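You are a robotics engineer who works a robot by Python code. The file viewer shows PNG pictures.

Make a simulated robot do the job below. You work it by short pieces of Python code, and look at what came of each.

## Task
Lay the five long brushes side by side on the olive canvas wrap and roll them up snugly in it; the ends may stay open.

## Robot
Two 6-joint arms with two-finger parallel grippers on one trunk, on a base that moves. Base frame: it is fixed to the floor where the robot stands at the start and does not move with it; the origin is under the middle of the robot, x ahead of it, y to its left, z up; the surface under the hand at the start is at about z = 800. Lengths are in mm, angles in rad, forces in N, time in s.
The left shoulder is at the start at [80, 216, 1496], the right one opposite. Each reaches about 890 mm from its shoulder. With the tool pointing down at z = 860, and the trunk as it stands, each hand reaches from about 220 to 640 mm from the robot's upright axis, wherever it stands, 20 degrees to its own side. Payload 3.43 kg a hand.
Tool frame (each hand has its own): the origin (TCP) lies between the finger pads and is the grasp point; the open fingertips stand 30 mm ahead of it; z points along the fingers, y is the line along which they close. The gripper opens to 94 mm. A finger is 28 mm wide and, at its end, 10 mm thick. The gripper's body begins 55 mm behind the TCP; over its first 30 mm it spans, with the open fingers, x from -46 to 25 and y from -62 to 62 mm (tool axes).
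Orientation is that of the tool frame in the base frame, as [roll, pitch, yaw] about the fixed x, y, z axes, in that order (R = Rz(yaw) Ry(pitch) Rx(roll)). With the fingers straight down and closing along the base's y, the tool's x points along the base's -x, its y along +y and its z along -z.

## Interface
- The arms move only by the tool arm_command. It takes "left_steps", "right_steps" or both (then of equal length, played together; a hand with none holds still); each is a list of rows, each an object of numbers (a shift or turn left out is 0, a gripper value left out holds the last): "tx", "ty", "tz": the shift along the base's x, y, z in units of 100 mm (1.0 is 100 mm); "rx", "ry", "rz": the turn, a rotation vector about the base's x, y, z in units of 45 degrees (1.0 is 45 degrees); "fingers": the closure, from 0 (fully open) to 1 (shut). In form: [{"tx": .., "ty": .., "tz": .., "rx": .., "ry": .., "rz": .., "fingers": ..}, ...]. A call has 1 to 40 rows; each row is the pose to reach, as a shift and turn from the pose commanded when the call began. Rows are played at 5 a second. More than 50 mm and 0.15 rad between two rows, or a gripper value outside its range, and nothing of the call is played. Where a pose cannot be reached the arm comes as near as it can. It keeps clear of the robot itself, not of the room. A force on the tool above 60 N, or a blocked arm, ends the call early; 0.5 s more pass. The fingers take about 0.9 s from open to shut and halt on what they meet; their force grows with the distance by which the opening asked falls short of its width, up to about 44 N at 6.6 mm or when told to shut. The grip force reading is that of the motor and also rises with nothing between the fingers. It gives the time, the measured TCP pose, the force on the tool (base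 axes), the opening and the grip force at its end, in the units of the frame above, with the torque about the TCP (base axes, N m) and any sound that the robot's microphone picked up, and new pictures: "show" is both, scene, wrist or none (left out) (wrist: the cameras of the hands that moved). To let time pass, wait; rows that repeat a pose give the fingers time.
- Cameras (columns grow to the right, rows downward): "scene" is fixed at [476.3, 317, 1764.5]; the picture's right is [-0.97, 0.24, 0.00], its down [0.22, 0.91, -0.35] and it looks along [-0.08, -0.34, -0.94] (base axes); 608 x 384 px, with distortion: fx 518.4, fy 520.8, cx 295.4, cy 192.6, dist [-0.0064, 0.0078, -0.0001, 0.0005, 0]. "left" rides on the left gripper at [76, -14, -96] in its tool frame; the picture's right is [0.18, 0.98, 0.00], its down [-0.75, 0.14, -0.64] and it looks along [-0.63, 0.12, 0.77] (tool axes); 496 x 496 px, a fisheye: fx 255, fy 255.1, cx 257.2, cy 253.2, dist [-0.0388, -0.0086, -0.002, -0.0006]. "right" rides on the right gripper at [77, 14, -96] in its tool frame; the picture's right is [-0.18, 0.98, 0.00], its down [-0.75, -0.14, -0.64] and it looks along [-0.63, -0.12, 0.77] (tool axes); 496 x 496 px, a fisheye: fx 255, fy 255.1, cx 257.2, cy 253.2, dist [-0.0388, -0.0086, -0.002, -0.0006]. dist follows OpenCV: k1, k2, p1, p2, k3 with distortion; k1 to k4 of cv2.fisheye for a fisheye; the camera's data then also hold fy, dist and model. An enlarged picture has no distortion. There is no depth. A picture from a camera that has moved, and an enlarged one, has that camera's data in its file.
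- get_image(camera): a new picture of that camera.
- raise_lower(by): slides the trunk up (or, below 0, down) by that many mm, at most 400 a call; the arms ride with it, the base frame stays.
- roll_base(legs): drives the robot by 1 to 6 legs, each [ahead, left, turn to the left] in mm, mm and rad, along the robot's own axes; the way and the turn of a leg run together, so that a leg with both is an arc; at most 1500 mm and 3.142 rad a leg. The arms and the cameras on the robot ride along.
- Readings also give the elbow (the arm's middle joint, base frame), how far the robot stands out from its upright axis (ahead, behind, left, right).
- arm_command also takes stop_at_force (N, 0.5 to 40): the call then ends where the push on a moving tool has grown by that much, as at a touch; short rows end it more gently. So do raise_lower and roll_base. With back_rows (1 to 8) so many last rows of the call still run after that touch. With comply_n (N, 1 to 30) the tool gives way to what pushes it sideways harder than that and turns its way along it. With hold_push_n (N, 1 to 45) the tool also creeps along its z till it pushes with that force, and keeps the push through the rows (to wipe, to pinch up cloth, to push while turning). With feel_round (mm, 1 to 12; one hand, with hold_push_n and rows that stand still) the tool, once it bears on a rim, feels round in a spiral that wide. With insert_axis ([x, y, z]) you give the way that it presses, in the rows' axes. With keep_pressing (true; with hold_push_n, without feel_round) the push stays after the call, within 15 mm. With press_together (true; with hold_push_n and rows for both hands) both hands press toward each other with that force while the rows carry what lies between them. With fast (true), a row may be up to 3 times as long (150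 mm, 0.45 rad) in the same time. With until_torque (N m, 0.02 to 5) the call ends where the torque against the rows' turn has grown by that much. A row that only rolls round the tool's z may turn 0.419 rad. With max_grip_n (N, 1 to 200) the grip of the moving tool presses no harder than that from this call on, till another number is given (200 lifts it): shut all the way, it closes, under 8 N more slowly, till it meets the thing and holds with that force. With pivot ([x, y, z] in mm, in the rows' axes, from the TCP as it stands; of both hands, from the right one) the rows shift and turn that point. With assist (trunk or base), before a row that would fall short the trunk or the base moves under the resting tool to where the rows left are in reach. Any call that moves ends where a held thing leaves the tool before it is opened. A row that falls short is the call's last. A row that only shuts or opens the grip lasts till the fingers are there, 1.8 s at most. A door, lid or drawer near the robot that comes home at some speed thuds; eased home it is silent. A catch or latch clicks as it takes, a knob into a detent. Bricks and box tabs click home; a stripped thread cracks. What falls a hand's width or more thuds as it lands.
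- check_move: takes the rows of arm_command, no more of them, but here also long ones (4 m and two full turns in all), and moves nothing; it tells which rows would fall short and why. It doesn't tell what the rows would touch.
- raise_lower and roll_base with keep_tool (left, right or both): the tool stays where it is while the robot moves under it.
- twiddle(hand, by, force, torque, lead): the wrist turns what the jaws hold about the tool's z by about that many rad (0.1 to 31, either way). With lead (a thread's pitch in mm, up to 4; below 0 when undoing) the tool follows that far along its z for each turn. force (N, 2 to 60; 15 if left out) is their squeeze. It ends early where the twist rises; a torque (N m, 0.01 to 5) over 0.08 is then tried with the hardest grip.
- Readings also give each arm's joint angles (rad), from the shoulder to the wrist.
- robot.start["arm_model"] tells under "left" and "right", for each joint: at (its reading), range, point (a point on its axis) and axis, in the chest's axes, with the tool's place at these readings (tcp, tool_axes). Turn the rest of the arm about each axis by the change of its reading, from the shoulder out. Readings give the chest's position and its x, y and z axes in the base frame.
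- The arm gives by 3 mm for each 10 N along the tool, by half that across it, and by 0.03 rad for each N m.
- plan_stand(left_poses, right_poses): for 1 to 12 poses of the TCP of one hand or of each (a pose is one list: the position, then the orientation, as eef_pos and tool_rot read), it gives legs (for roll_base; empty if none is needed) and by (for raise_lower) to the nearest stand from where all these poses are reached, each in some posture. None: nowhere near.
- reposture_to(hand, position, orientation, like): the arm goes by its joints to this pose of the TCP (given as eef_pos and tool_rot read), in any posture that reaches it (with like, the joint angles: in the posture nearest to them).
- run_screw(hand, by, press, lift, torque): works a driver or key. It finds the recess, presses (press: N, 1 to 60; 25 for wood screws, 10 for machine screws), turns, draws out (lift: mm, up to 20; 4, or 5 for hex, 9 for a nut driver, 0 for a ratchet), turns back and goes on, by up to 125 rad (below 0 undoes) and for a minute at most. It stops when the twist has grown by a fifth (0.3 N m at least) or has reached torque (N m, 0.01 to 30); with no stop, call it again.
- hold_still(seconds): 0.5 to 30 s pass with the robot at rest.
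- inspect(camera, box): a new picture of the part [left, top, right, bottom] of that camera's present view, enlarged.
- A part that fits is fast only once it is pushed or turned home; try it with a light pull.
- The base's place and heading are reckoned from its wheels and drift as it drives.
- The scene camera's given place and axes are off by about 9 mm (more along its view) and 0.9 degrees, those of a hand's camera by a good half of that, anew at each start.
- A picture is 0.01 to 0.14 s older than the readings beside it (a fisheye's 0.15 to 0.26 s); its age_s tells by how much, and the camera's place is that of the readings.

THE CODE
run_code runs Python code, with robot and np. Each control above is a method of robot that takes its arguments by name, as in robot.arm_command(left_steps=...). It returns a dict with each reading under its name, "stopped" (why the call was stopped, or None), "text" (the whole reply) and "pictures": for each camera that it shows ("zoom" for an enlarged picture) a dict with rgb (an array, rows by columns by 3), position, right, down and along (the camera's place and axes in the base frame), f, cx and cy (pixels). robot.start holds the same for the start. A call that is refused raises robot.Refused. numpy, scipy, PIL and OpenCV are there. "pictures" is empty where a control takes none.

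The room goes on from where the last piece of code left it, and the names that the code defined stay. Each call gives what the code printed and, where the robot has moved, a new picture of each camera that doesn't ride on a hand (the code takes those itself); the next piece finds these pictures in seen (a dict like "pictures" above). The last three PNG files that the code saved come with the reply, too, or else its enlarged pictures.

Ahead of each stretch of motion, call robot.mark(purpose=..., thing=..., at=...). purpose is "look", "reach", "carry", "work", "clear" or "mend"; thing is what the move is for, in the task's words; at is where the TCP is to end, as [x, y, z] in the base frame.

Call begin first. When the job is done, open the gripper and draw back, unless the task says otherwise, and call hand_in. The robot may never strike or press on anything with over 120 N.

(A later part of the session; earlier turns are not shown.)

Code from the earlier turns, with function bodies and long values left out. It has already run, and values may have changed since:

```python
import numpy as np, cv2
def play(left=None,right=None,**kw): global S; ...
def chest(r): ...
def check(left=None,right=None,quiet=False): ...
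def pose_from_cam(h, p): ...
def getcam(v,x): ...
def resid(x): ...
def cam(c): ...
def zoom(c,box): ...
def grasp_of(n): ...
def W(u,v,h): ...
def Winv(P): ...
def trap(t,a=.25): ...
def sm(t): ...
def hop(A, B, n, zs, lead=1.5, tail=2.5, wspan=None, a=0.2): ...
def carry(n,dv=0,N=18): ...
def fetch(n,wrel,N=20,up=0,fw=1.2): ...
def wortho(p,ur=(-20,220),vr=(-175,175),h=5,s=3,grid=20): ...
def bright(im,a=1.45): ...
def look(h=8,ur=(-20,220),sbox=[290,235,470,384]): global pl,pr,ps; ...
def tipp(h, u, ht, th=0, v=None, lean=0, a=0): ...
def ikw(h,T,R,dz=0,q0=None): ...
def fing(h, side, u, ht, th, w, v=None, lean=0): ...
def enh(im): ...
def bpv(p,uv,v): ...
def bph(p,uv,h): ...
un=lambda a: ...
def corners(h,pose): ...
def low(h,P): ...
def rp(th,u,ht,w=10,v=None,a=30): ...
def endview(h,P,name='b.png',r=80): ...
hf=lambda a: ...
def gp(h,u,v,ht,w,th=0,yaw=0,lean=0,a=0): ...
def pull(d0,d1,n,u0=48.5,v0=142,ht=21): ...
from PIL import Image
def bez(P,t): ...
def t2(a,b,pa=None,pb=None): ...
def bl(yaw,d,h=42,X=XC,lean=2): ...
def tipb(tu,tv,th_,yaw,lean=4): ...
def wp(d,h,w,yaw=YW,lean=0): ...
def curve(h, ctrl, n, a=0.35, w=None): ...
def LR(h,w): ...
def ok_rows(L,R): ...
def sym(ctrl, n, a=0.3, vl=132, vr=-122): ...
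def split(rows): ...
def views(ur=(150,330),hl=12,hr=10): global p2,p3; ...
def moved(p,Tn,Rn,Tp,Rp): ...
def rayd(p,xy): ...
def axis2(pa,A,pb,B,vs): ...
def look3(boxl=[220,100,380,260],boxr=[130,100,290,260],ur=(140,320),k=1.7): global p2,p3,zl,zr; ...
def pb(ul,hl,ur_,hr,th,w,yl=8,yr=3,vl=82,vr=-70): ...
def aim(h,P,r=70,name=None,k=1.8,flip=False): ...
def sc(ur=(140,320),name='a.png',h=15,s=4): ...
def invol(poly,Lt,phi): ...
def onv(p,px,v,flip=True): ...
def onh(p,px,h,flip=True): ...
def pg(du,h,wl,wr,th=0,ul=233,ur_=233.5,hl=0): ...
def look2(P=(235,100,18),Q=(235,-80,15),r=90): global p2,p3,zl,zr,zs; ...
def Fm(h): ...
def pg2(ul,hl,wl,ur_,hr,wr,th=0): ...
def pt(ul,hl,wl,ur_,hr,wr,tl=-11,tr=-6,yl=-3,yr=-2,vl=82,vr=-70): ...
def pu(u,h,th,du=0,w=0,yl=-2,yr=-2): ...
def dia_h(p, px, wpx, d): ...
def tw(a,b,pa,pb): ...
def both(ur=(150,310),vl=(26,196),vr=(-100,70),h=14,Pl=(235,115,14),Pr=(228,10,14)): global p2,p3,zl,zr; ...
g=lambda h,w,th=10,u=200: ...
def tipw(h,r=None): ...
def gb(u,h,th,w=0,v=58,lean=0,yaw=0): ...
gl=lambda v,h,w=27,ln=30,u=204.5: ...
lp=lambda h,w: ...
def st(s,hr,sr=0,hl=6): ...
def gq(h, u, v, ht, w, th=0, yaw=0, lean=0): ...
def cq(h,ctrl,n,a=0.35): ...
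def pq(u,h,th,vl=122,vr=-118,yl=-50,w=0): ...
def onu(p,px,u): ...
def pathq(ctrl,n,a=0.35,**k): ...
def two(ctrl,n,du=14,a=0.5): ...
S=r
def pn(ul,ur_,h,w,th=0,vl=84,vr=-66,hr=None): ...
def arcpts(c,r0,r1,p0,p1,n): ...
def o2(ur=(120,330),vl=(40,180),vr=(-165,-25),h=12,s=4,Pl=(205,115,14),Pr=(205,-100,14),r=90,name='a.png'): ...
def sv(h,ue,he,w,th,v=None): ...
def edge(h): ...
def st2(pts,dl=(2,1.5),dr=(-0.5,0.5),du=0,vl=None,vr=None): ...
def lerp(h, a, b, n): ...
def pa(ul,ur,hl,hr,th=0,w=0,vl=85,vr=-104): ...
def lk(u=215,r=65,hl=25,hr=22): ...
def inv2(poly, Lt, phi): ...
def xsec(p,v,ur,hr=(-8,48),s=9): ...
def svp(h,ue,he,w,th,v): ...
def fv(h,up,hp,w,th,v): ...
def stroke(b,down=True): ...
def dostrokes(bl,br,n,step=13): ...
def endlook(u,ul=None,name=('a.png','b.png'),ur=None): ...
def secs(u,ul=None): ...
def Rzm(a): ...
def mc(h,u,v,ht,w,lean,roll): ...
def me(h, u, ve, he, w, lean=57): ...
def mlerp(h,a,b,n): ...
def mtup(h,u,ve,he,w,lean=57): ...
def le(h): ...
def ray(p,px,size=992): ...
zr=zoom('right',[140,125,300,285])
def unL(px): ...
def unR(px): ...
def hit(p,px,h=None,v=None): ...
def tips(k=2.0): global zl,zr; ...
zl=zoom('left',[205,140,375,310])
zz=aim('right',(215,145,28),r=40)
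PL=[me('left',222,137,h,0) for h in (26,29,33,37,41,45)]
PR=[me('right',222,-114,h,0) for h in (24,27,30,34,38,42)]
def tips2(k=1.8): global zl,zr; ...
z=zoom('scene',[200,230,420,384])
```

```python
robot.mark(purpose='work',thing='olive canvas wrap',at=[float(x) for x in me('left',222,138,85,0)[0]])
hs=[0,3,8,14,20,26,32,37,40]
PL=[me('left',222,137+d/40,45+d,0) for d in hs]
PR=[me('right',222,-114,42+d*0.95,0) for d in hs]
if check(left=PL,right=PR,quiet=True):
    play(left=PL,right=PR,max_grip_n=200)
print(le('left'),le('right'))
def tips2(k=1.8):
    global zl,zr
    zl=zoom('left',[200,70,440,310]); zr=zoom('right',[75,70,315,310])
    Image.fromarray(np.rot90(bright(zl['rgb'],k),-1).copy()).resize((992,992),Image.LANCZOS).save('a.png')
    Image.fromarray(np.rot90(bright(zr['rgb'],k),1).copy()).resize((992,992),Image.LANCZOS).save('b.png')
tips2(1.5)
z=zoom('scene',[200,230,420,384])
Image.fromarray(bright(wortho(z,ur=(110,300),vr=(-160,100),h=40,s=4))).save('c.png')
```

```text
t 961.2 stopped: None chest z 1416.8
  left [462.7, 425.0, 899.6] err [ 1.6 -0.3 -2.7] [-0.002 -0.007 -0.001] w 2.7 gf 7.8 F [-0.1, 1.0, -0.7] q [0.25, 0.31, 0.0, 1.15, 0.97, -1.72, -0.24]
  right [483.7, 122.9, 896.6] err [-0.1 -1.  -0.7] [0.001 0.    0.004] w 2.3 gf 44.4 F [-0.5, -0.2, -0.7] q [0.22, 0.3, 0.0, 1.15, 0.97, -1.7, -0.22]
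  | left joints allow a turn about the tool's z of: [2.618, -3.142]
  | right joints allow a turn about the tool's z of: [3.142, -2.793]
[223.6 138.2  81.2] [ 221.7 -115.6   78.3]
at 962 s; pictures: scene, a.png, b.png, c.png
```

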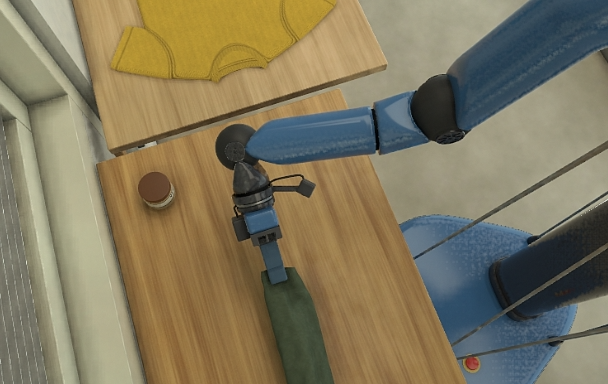

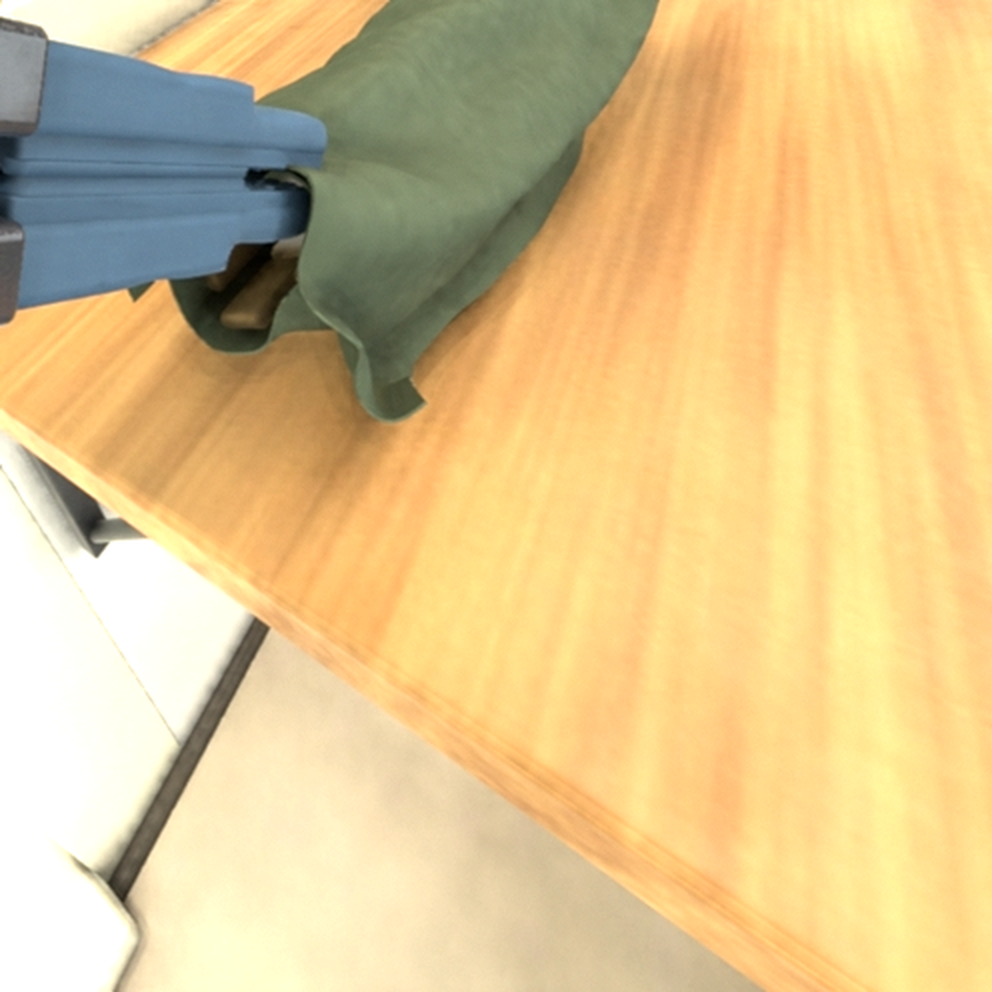

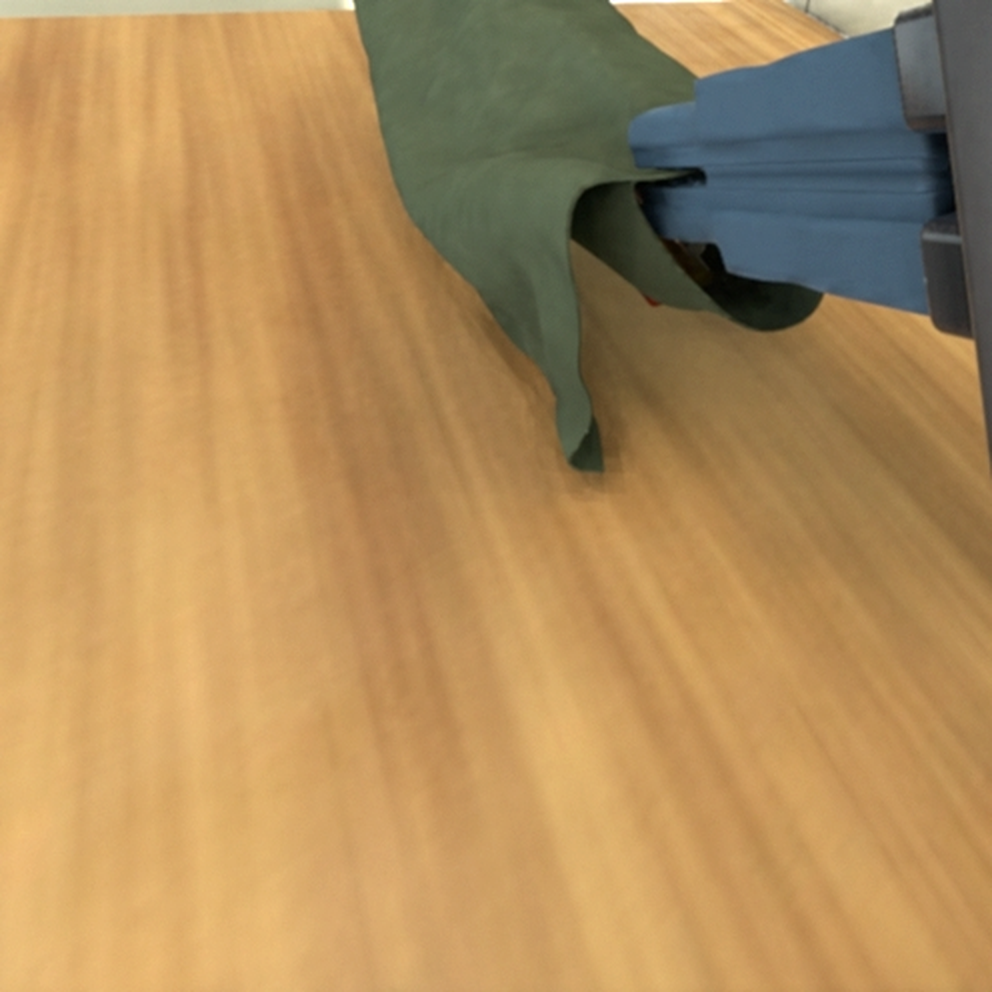

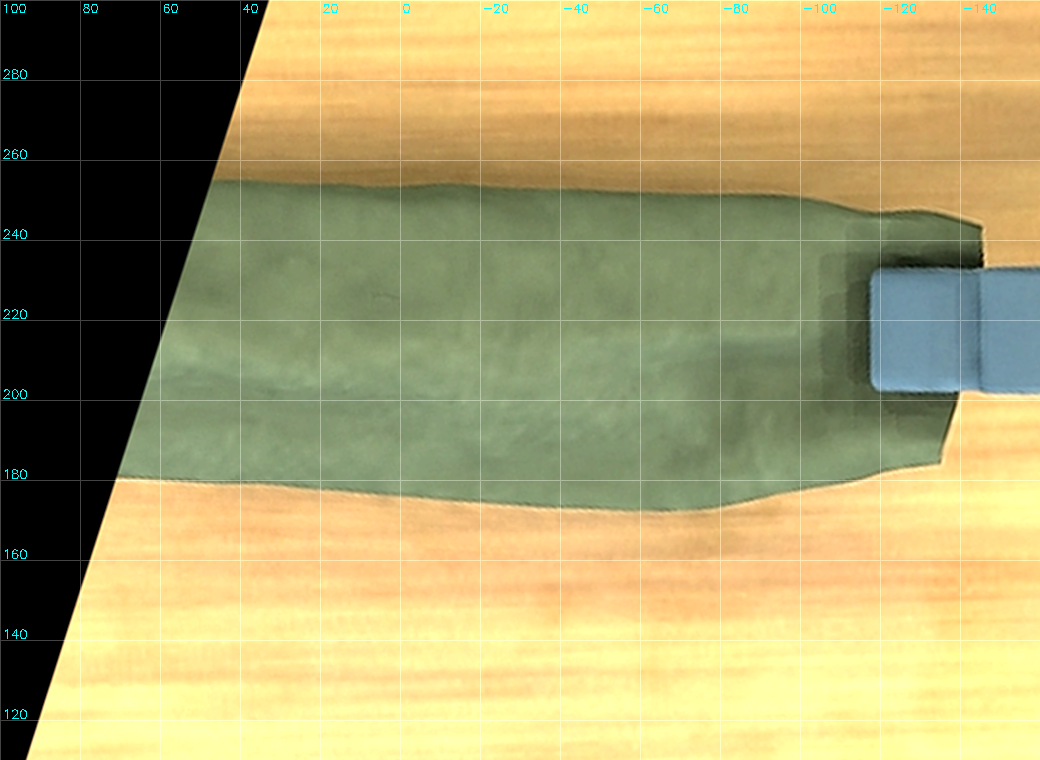

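```python
zr2=zoom('right',[205,195,290,280]); zl2=zoom('left',[230,200,340,310])
Image.fromarray(np.rot90(bright(zr2['rgb'],2.2),1).copy()).resize((992,992),Image.LANCZOS).save('a.png')
Image.fromarray(np.rot90(bright(zl2['rgb'],2.2),-1).copy()).resize((992,992),Image.LANCZOS).save('b.png')
pl=cam('left'); pr=cam('right')
Image.fromarray(np.hstack([np.rot90(bright(pl['rgb'],1.4),-1),np.rot90(bright(pr['rgb'],1.4),1)])).resize((1488,744),Image.LANCZOS).save('c.png')
print([k for k in S.keys()])
print(S['text'])
```

```text
['stopped', 'text', 'time_s', 'left_eef_pos', 'left_tool_rot', 'left_wrist_force', 'left_ft_torque', 'left_grip_width', 'left_grip_force', 'left_joint angles', 'left_elbow', 'right_eef_pos', 'right_tool_rot', 'right_wrist_force', 'right_ft_torque', 'right_grip_width', 'right_grip_force', 'right_joint angles', 'right_elbow', "left joints allow a turn about the tool's z of", "right joints allow a turn about the tool's z of", 'trunk travel left (down, up)', 'robot x, y, heading', 'stands out', 'chest position', 'chest axes', 'pictures']
time_s: 961.2
left_eef_pos: [462.7, 425.0, 899.6]
left_tool_rot: [-2.144, 0.007, -3.068]
left_wrist_force: [-0.1, 1.0, -0.7]
left_ft_torque: [0.02, 0.02, -0.01]
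left_grip_width: 2.7
left_grip_force: 7.8
left_joint angles: [0.253, 0.312, 0.0, 1.152, 0.969, -1.719, -0.236]
left_elbow: [155.2, 496.5, 1062.0]
right_eef_pos: [483.7, 122.9, 896.6]
right_tool_rot: [2.146, 0.0, -3.063]
right_wrist_force: [-0.5, -0.2, -0.7]
right_ft_torque: [0.02, -0.02, 0.0]
right_grip_width: 2.3
right_grip_force: 44.4
right_joint angles: [0.225, 0.304, 0.0, 1.152, 0.969, -1.698, -0.223]
right_elbow: [191.8, -2.4, 1061.9]
left joints allow a turn about the tool's z of: [2.618, -3.142]
right joints allow a turn about the tool's z of: [3.142, -2.793]
trunk travel left (down, up): [-728.0, 112.0]
robot x, y, heading: [-48.9, 229.6, 0.067]
stands out: [571.0, 373.0, 387.0, 374.0]
chest position: [-48.4, 228.6, 1416.8]
chest axes: [[0.9972, 0.0754, -0.0003], [-0.0754, 0.9972, 0.0], [0.0003, 0.0, 1.0]]
at 962 s; pictures: a.png, b.png, c.png
```

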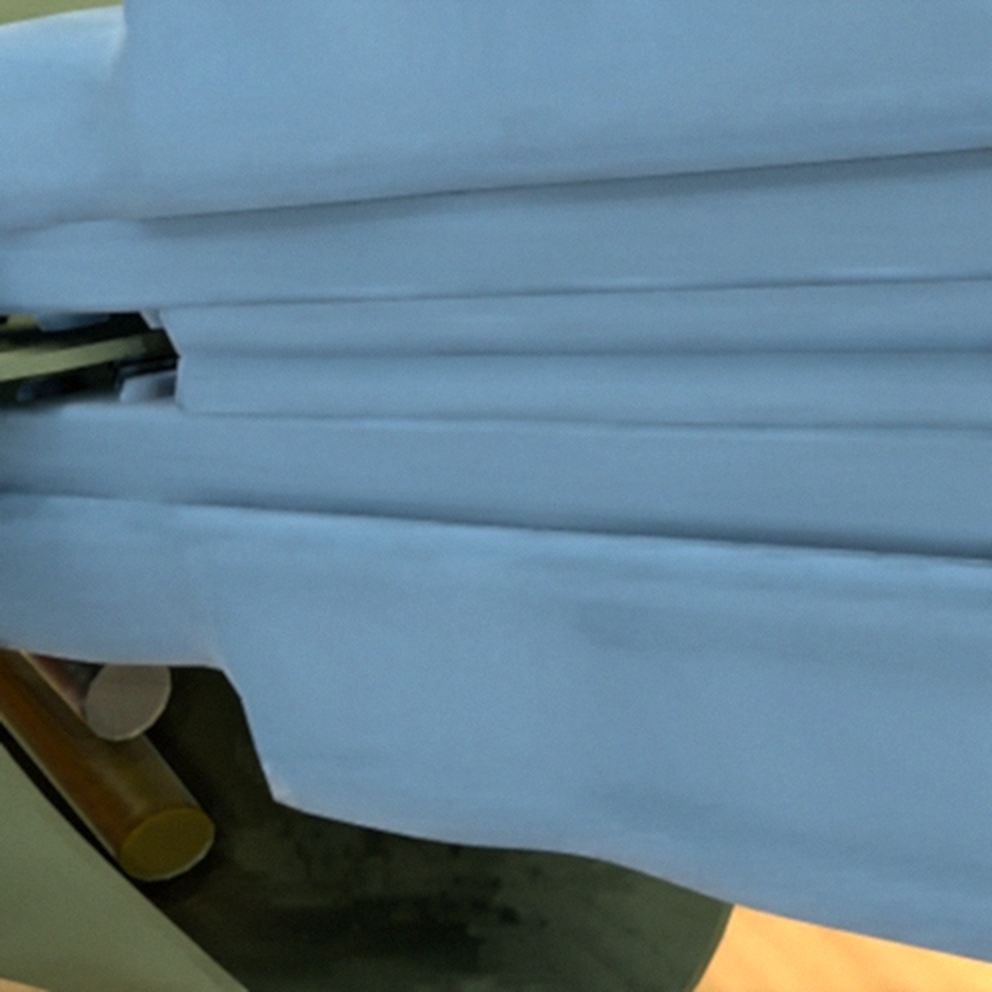

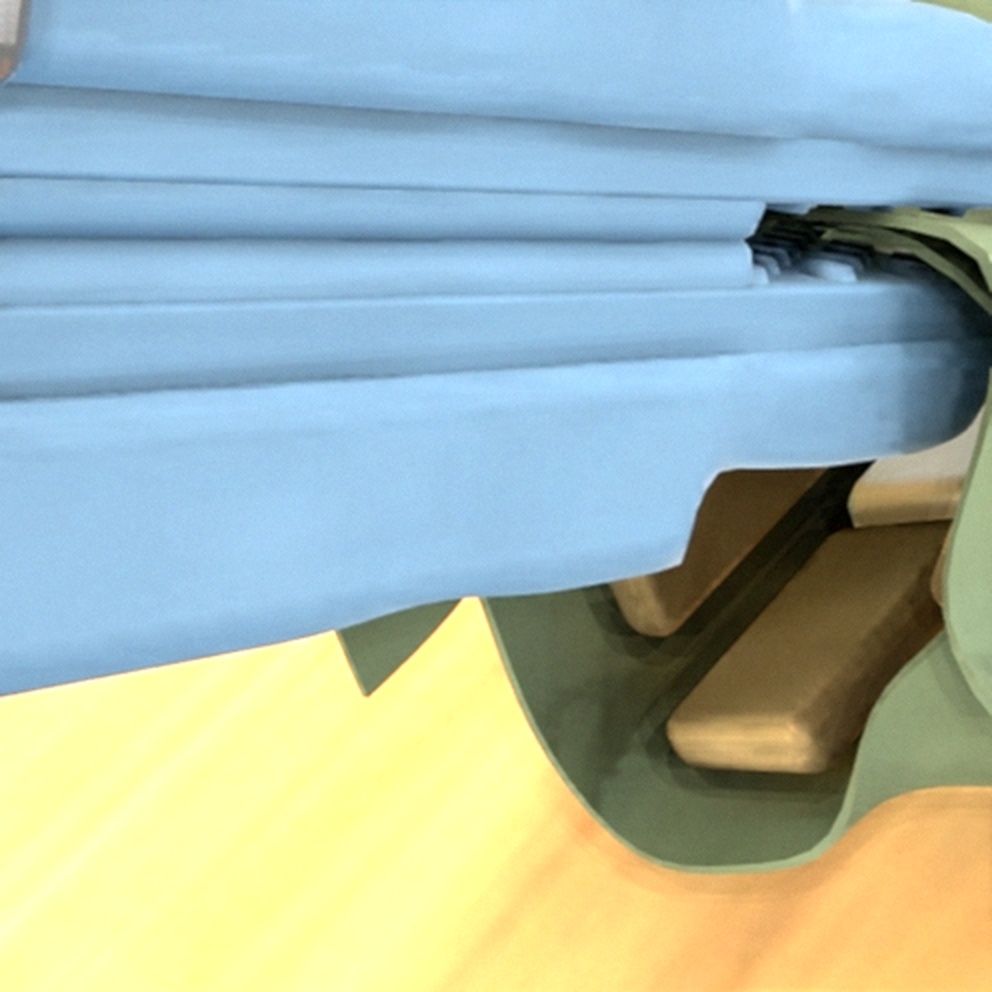

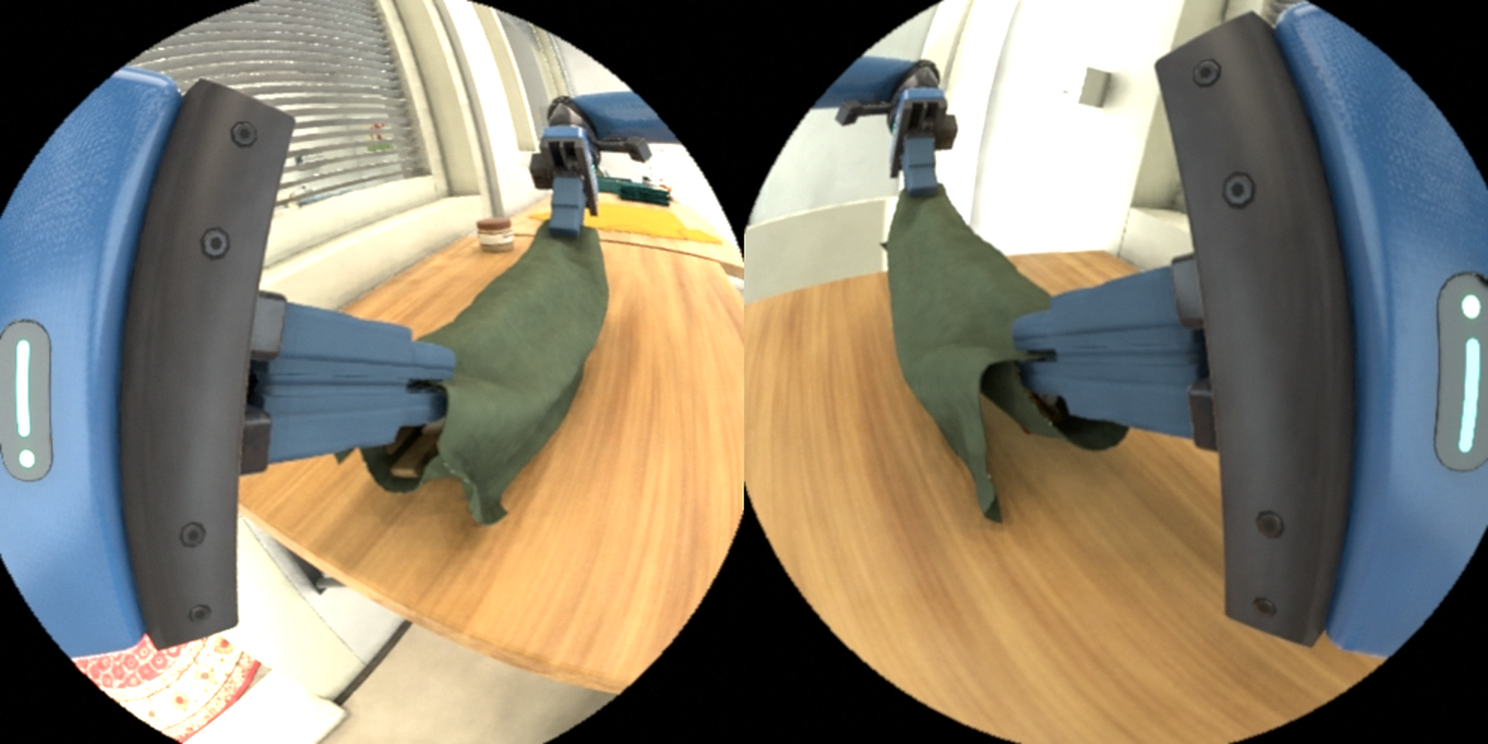

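```python
zr2=zoom('right',[165,145,250,230]); zl2=zoom('left',[265,110,385,230])
Image.fromarray(np.rot90(bright(zr2['rgb'],2.4),1).copy()).resize((992,992),Image.LANCZOS).save('a.png')
Image.fromarray(np.rot90(bright(zl2['rgb'],1.8),-1).copy()).resize((992,992),Image.LANCZOS).save('b.png')
pR=zoom('right',[90,90,300,300]); pL=zoom('left',[230,110,420,300])
Image.fromarray(np.vstack([xsec(pL,150,(160,280),hr=(-5,95),s=5),xsec(pR,-131,(160,280),hr=(-5,95),s=5)])).save('c.png')
```

```text
at 962 s; pictures: a.png, b.png, c.png
```

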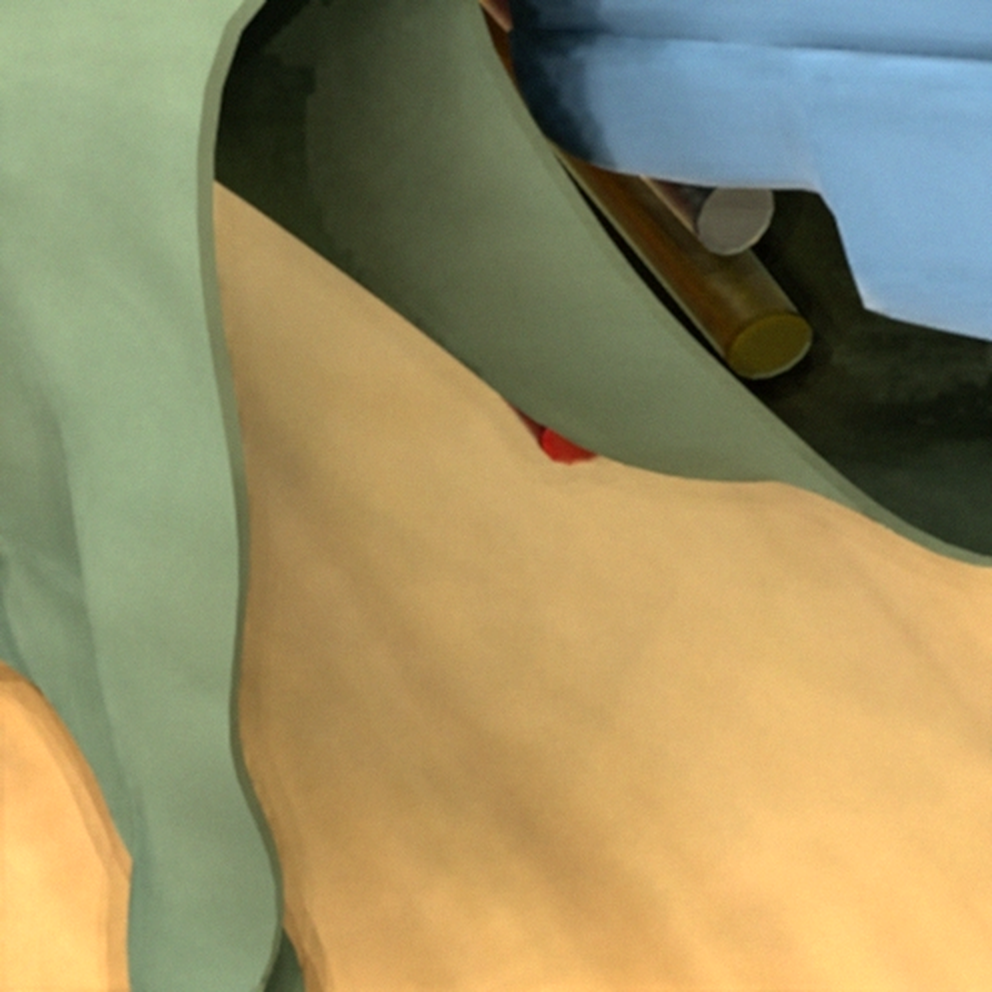

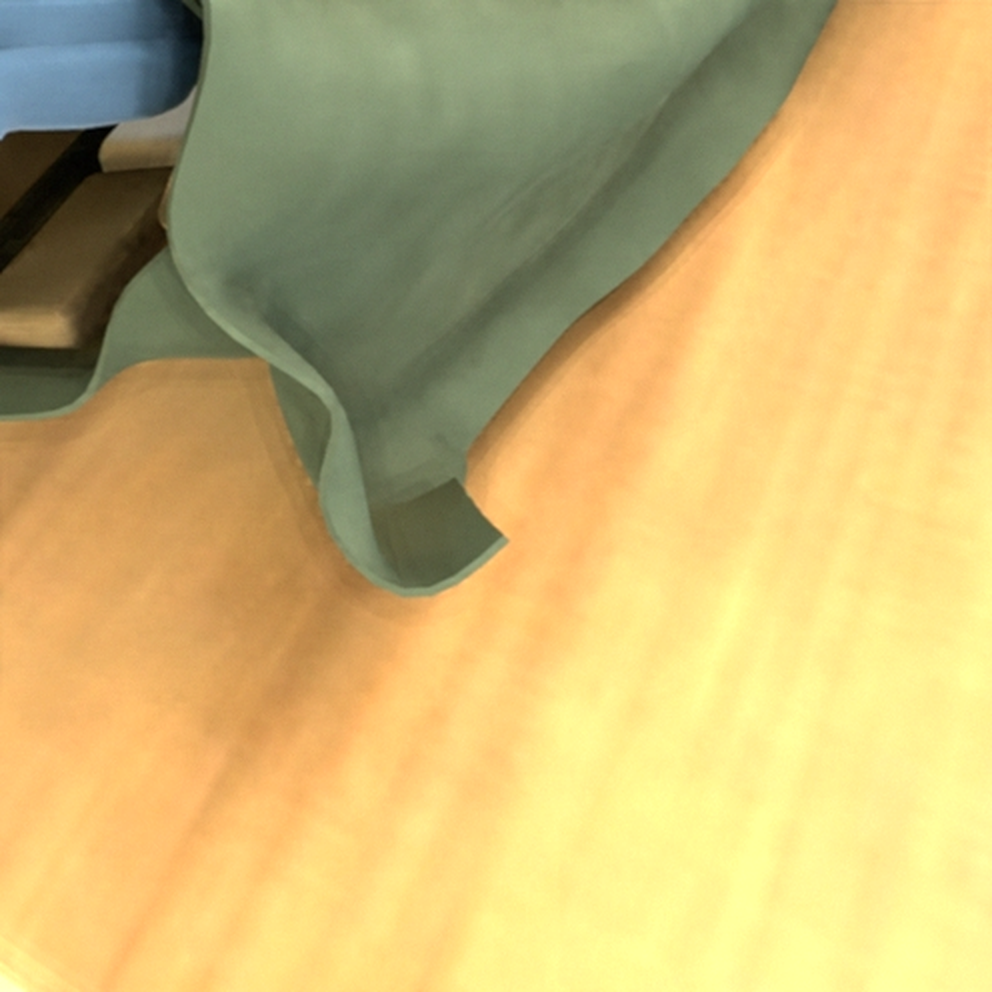

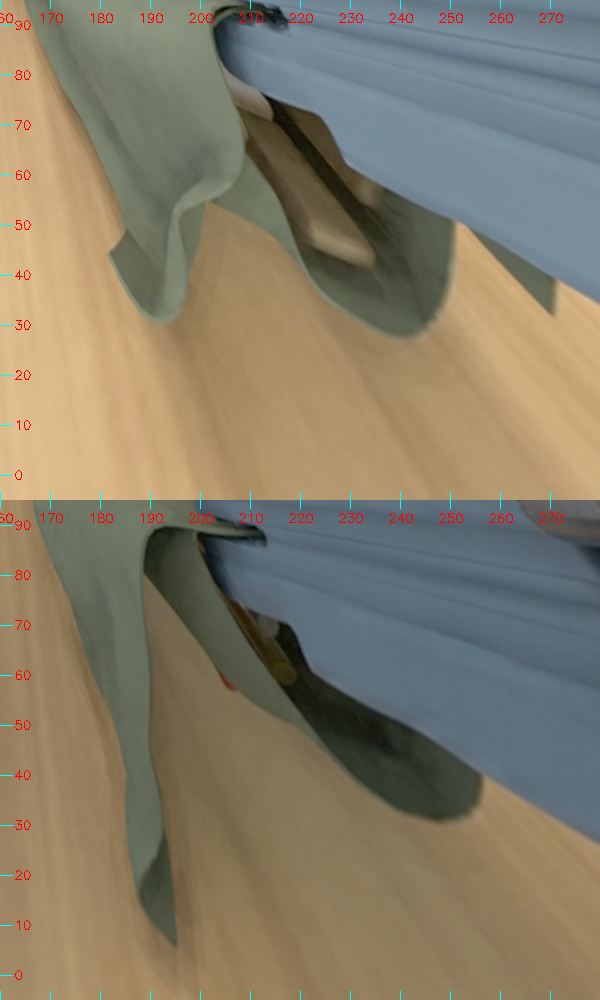

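```python
from scipy.interpolate import CubicSpline
def sling(way,n):
    way=np.array(way,float); d=np.r_[0,np.cumsum(np.hypot(*np.diff(way[:,:2],axis=0).T))]
    cs=CubicSpline(d,way,bc_type='natural'); t=np.linspace(0,1,n+1)[1:]
    s=(t-np.sin(2*np.pi*t)/(2*np.pi)*0.7)*d[-1]
    return cs(s)
Q=sling([(222,80),(238,103),(262,120),(275,124),(266,117),(245,101),(215,86),(185,76)],22)
PL=[me('left',u,138,h+5,0) for u,h in Q]; PR=[me('right',u,-114,h,0) for u,h in Q]
print(np.round(Q).tolist())
robot.mark(purpose='work',thing='olive canvas wrap',at=[float(x) for x in PL[-1][0]])
if check(left=PL,right=PR):
    play(left=PL,right=PR)
    print(le('left'),le('right'))
    tips2(1.5)
    z=zoom('scene',[200,230,420,384])
    Image.fromarray(bright(wortho(z,ur=(110,300),vr=(-160,100),h=30,s=4))).save('c.png')
```

```text
[[223.0, 82.0], [225.0, 85.0], [227.0, 88.0], [230.0, 92.0], [234.0, 97.0], [238.0, 103.0], [244.0, 109.0], [252.0, 115.0], [266.0, 122.0], [274.0, 123.0], [261.0, 114.0], [251.0, 105.0], [242.0, 99.0], [231.0, 93.0], [221.0, 88.0], [212.0, 85.0], [204.0, 82.0], [198.0, 80.0], [194.0, 79.0], [190.0, 78.0], [187.0, 77.0], [185.0, 76.0]]
check 22 [(16.0, 0.0), (16.0, 0.0)] every row is in reach
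t 966.6 stopped: None chest z 1416.8
  left [425.3, 421.4, 895.3] err [ 1.1 -1.2 -3. ] [-0.006 -0.003 -0.001] w 2.7 gf 6.9 F [0.2, 0.7, -0.2] q [0.27, 0.2, 0.0, 1.3, 0.97, -1.76, -0.22]
  right [448.4, 121.1, 891.1] err [ 1.5 -0.  -2.2] [0.001 0.    0.004] w 2.3 gf 44.3 F [0.0, 0.7, 0.1] q [0.24, 0.2, 0.0, 1.28, 0.97, -1.73, -0.21]
  | left joints allow a turn about the tool's z of: [2.793, -3.142]
  | right joints allow a turn about the tool's z of: [3.142, -2.793]
[186.  137.4  77. ] [ 186.4 -114.7   72.8]
at 967 s; pictures: scene, a.png, b.png, c.png
```

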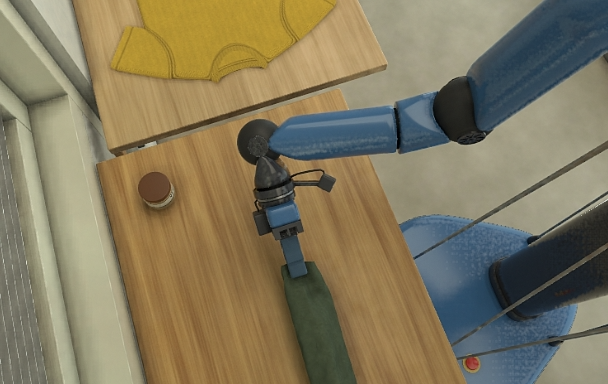

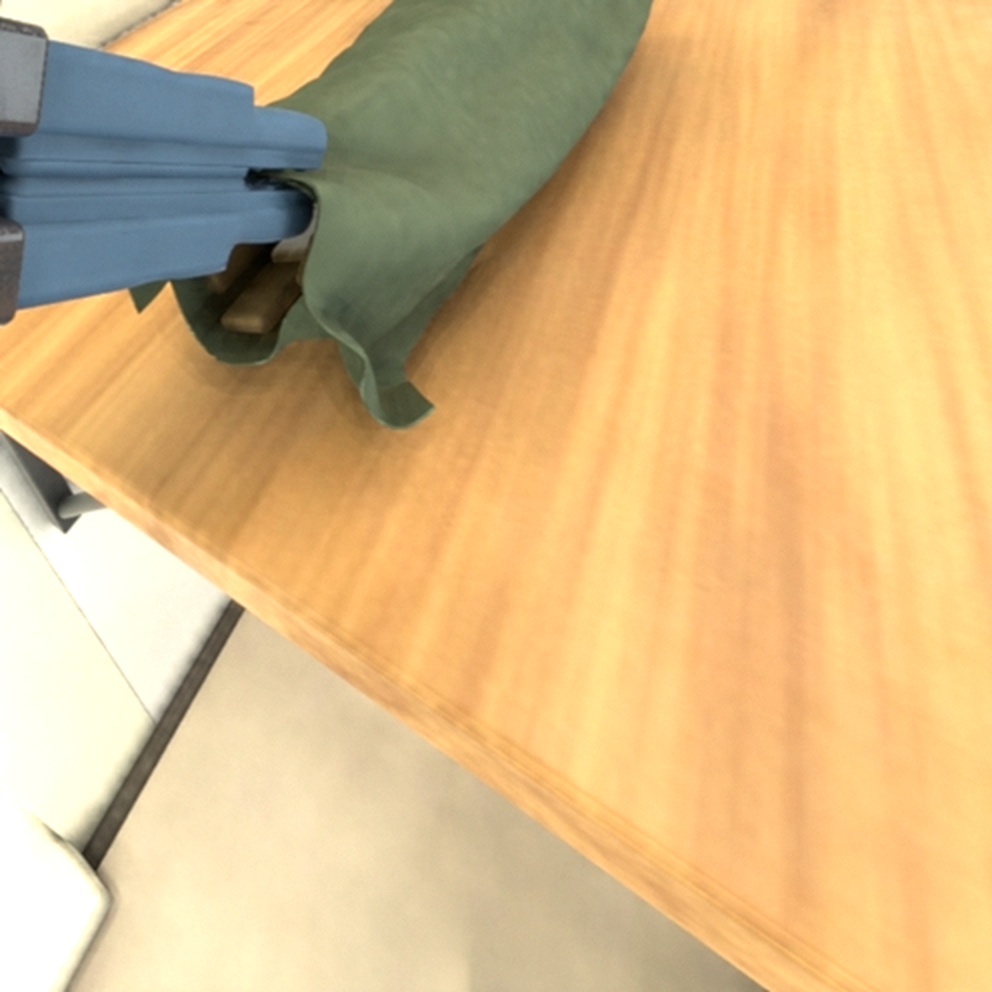

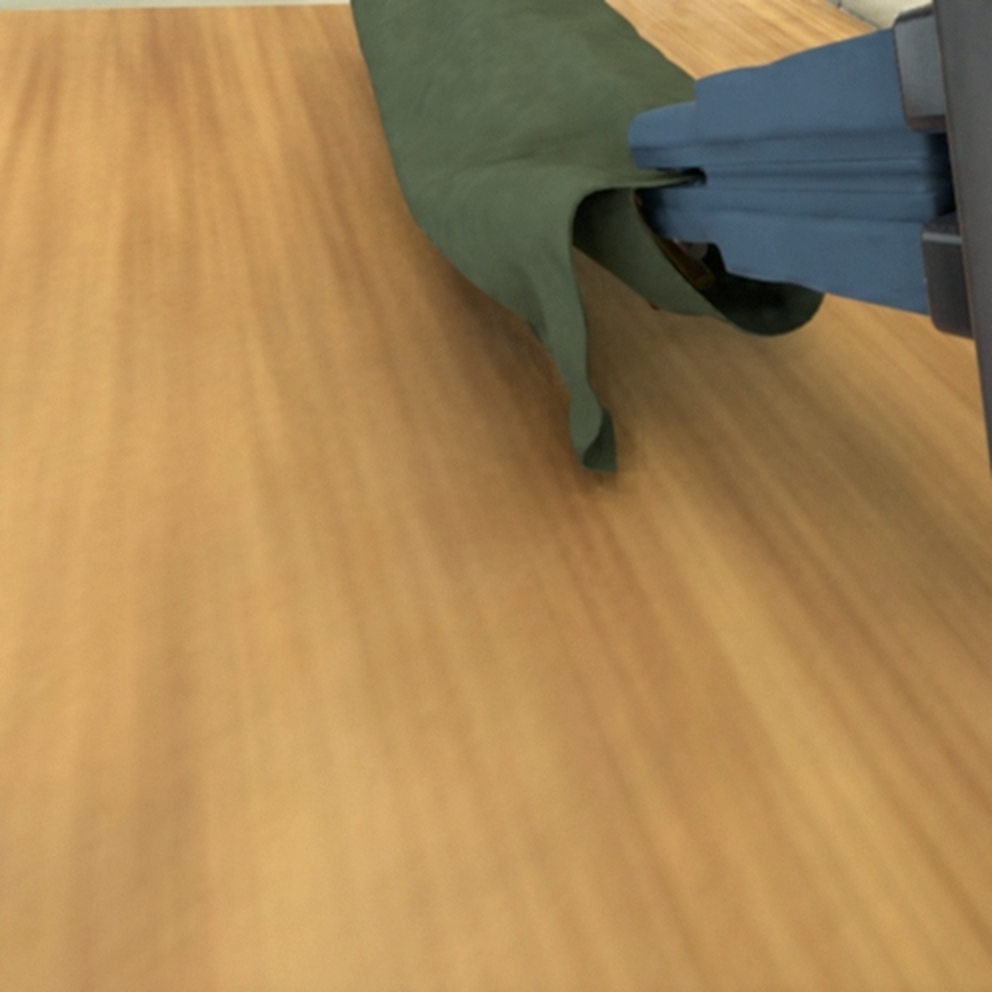

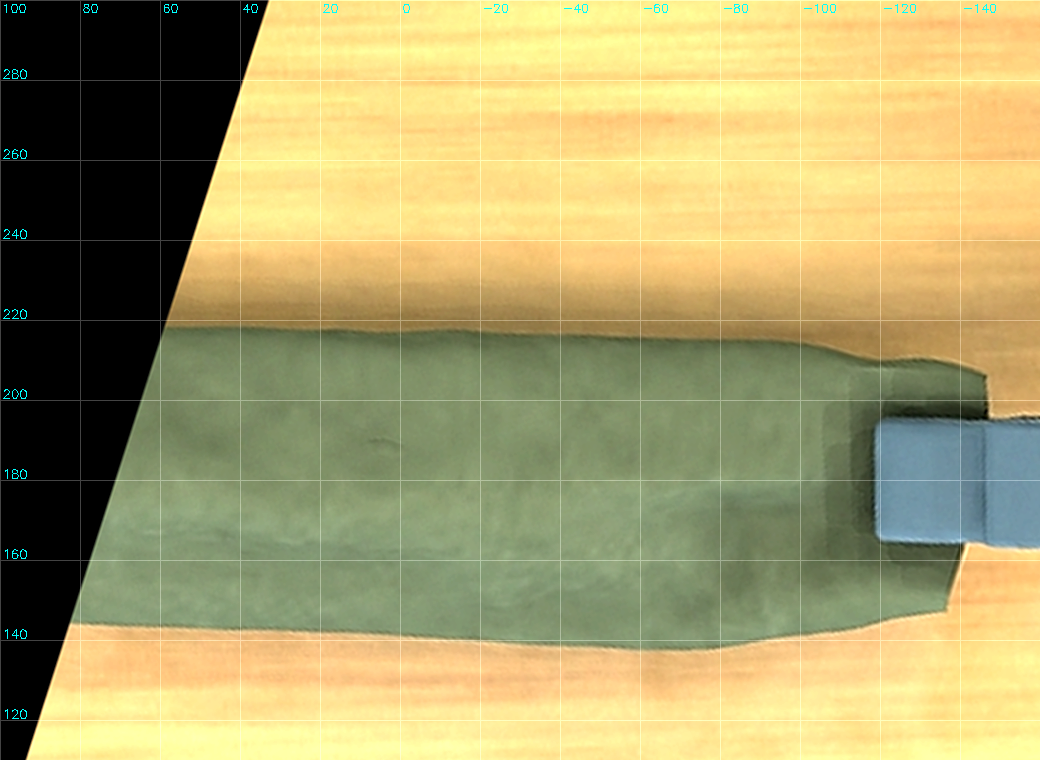

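```python
Q=sling([(185,76),(172,70),(158,65),(143,61)],10)
PL=[me('left',u,138,h+5,0) for u,h in Q]; PR=[me('right',u,-114,h,0) for u,h in Q]
robot.mark(purpose='work',thing='olive canvas wrap',at=[float(x) for x in PL[-1][0]])
if check(left=PL,right=PR):
    play(left=PL,right=PR)
    print(le('left'),le('right'))
    tips2(1.8)
    z=zoom('scene',[230,230,450,384])
    Image.fromarray(bright(wortho(z,ur=(60,250),vr=(-160,110),h=25,s=4))).save('c.png')
```

```text
check 10 [(7.4, 0.0), (7.4, 0.0)] every row is in reach
t 969.7 stopped: None chest z 1416.8
  left [382.9, 418.4, 880.6] err [ 0.5 -1.  -2.7] [-0.004 -0.003 -0.001] w 2.7 gf 7.1 F [-0.3, -0.4, -1.2] q [0.3, 0.09, 0.0, 1.39, 0.96, -1.77, -0.25]
  right [404.6, 118.0, 877.2] err [-0.4  0.  -1.1] [0.003 0.001 0.004] w 2.3 gf 43.9 F [-0.6, 0.1, -0.2] q [0.27, 0.08, 0.0, 1.38, 0.96, -1.74, -0.24]
  | left joints allow a turn about the tool's z of: [2.618, -3.142]
  | right joints allow a turn about the tool's z of: [3.142, -2.618]
[143.5 137.6  62.2] [ 142.5 -114.5   59. ]
at 970 s; pictures: scene, a.png, b.png, c.png
```

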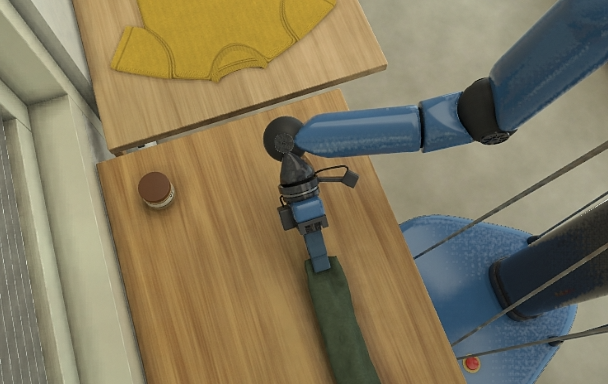

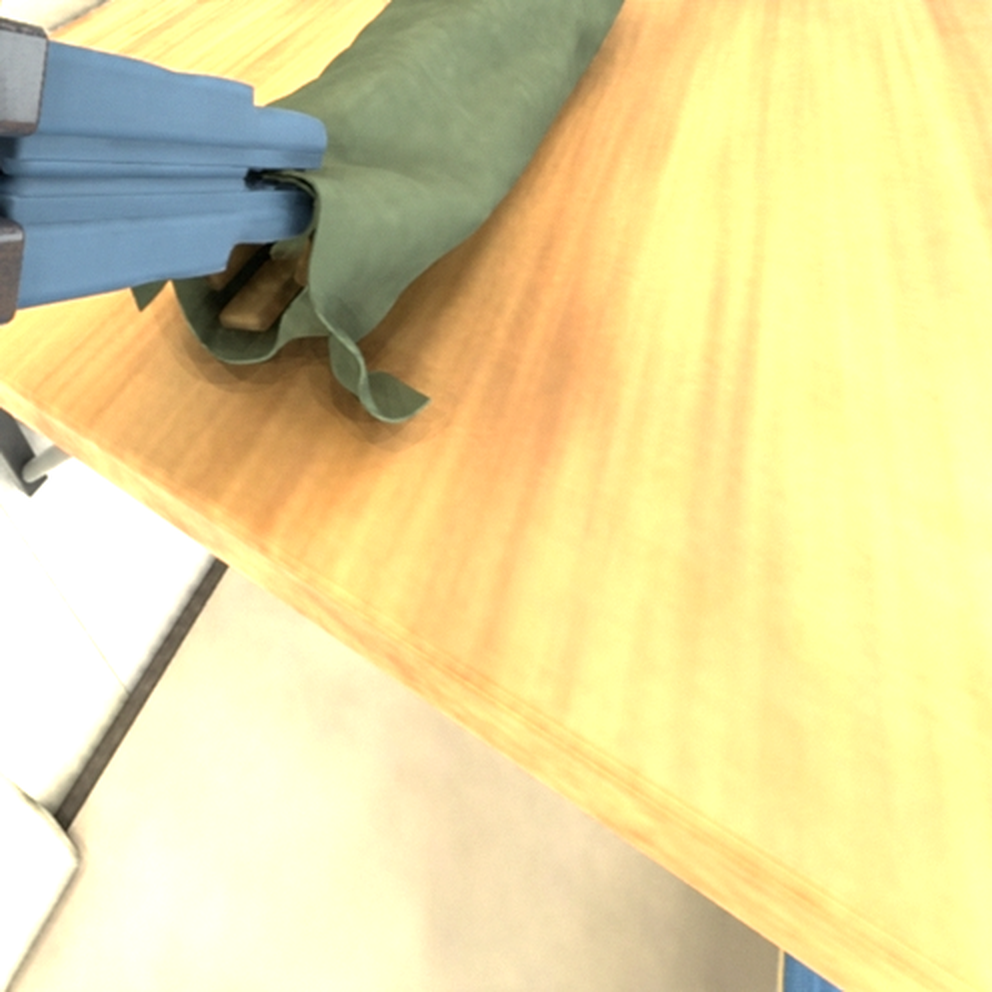

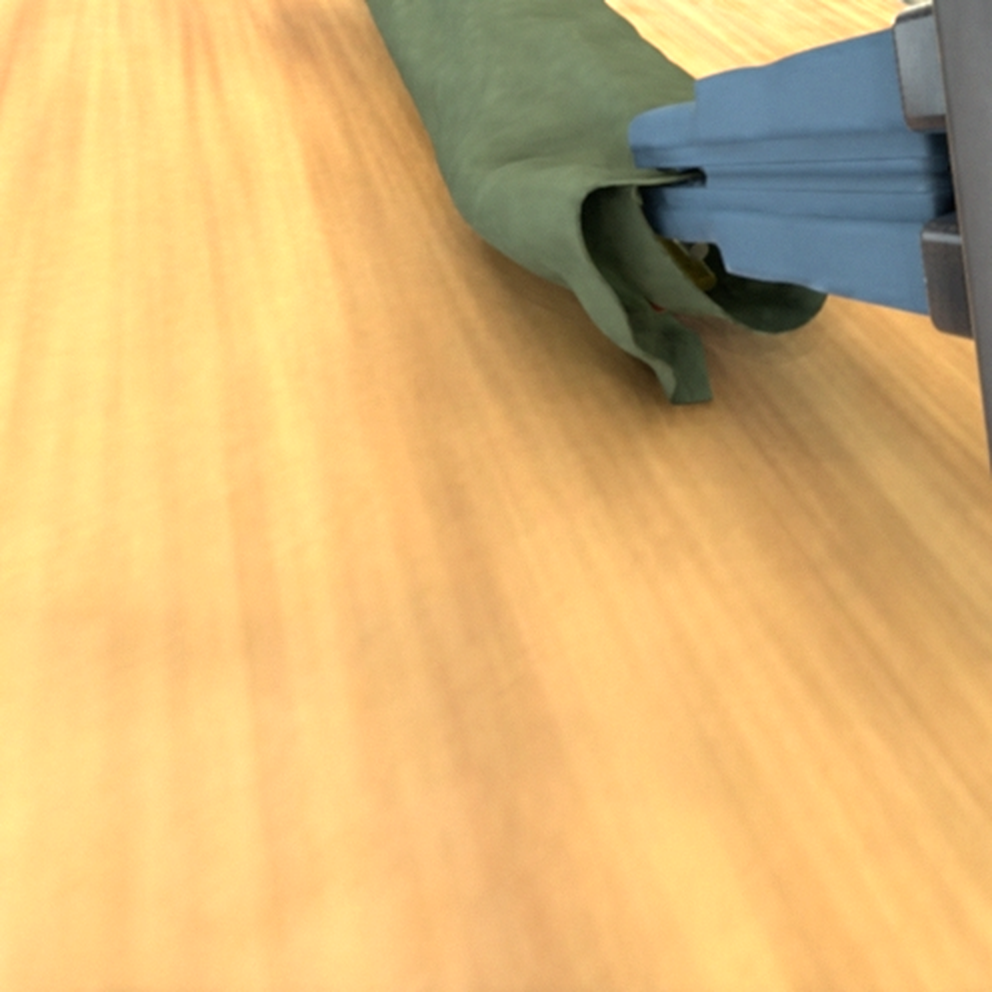

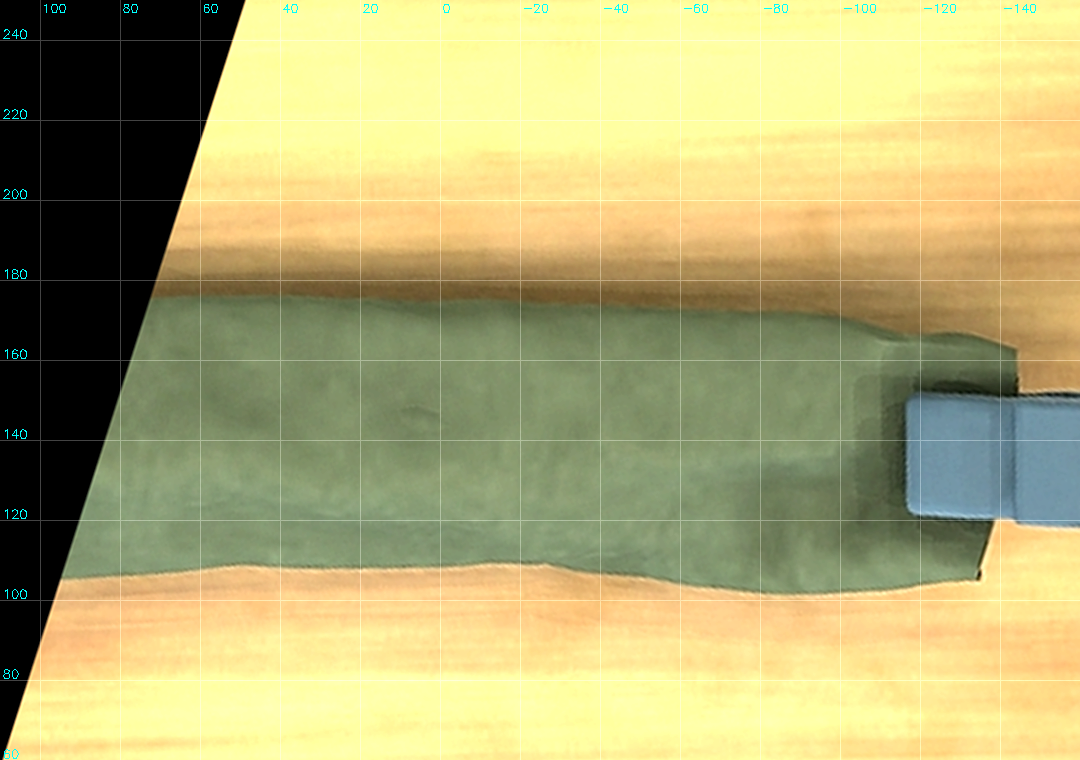

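```python
for px in [(712,402),(675,403),(700,340),(680,320)]:
    print('R tail',px,hit(zr,unR(px),h=2),hit(zr,unR(px),h=6))
print('R loop bottom',[hit(zr,unR((770,333)),v=v) for v in (-131,-136)])
print('R red',[hit(zr,unR((657,308)),v=v) for v in (-113,-117)])
for px in [(430,402),(392,421),(332,360),(328,338)]:
    print('L tail',px,hit(zl,unL(px),h=2),hit(zl,unL(px),h=12))
print('L loop bottom',[hit(zl,unL((240,362)),v=v) for v in (150,155)])
zr2=zoom('right',[150,150,250,250]); zl2=zoom('left',[255,175,355,275])
Image.fromarray(np.rot90(bright(zr2['rgb'],2.4),1).copy()).resize((992,992),Image.LANCZOS).save('b.png')
Image.fromarray(np.rot90(bright(zl2['rgb'],2.4),-1).copy()).resize((992,992),Image.LANCZOS).save('a.png')
Q=sling([(143,61),(130,56),(115,52),(100,50)],10)
PL=[me('left',u,138,h+4,0) for u,h in Q]; PR=[me('right',u,-114,h,0) for u,h in Q]
check(left=PL,right=PR)
```

```text
R tail (712, 402) [ 144.5 -134.2    2. ] [ 142.5 -136.5    6. ]
R tail (675, 403) [ 136.6 -130.1    2. ] [ 134.9 -132.5    6. ]
R tail (700, 340) [ 151.8 -115.7    2. ] [ 149.6 -118.5    6. ]
R tail (680, 320) [ 150.5 -106.9    2. ] [ 148.3 -110.     6. ]
R loop bottom [array([ 161.6, -131. ,   14.9]), array([ 156.3, -136. ,   22.4])]
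R red [array([ 139. , -113. ,   17.3]), array([ 136.6, -117. ,   22.1])]
L tail (430, 402) [106.3 133.5   2. ] [103.5 140.5  12. ]
L tail (392, 421) [111.8 142.7   2. ] [108.5 149.   12. ]
L tail (332, 360) [132.5 133.2   2. ] [127.8 140.2  12. ]
L tail (328, 338) [137.1 126.8   2. ] [132.  134.3  12. ]
L loop bottom [array([149.8, 150. ,   9.1]), array([144.6, 155. ,  17.4])]
check 10 [(7.4, 0.0), (7.4, 0.0)] every row is in reach
at 970 s; pictures: scene, b.png, a.png
```

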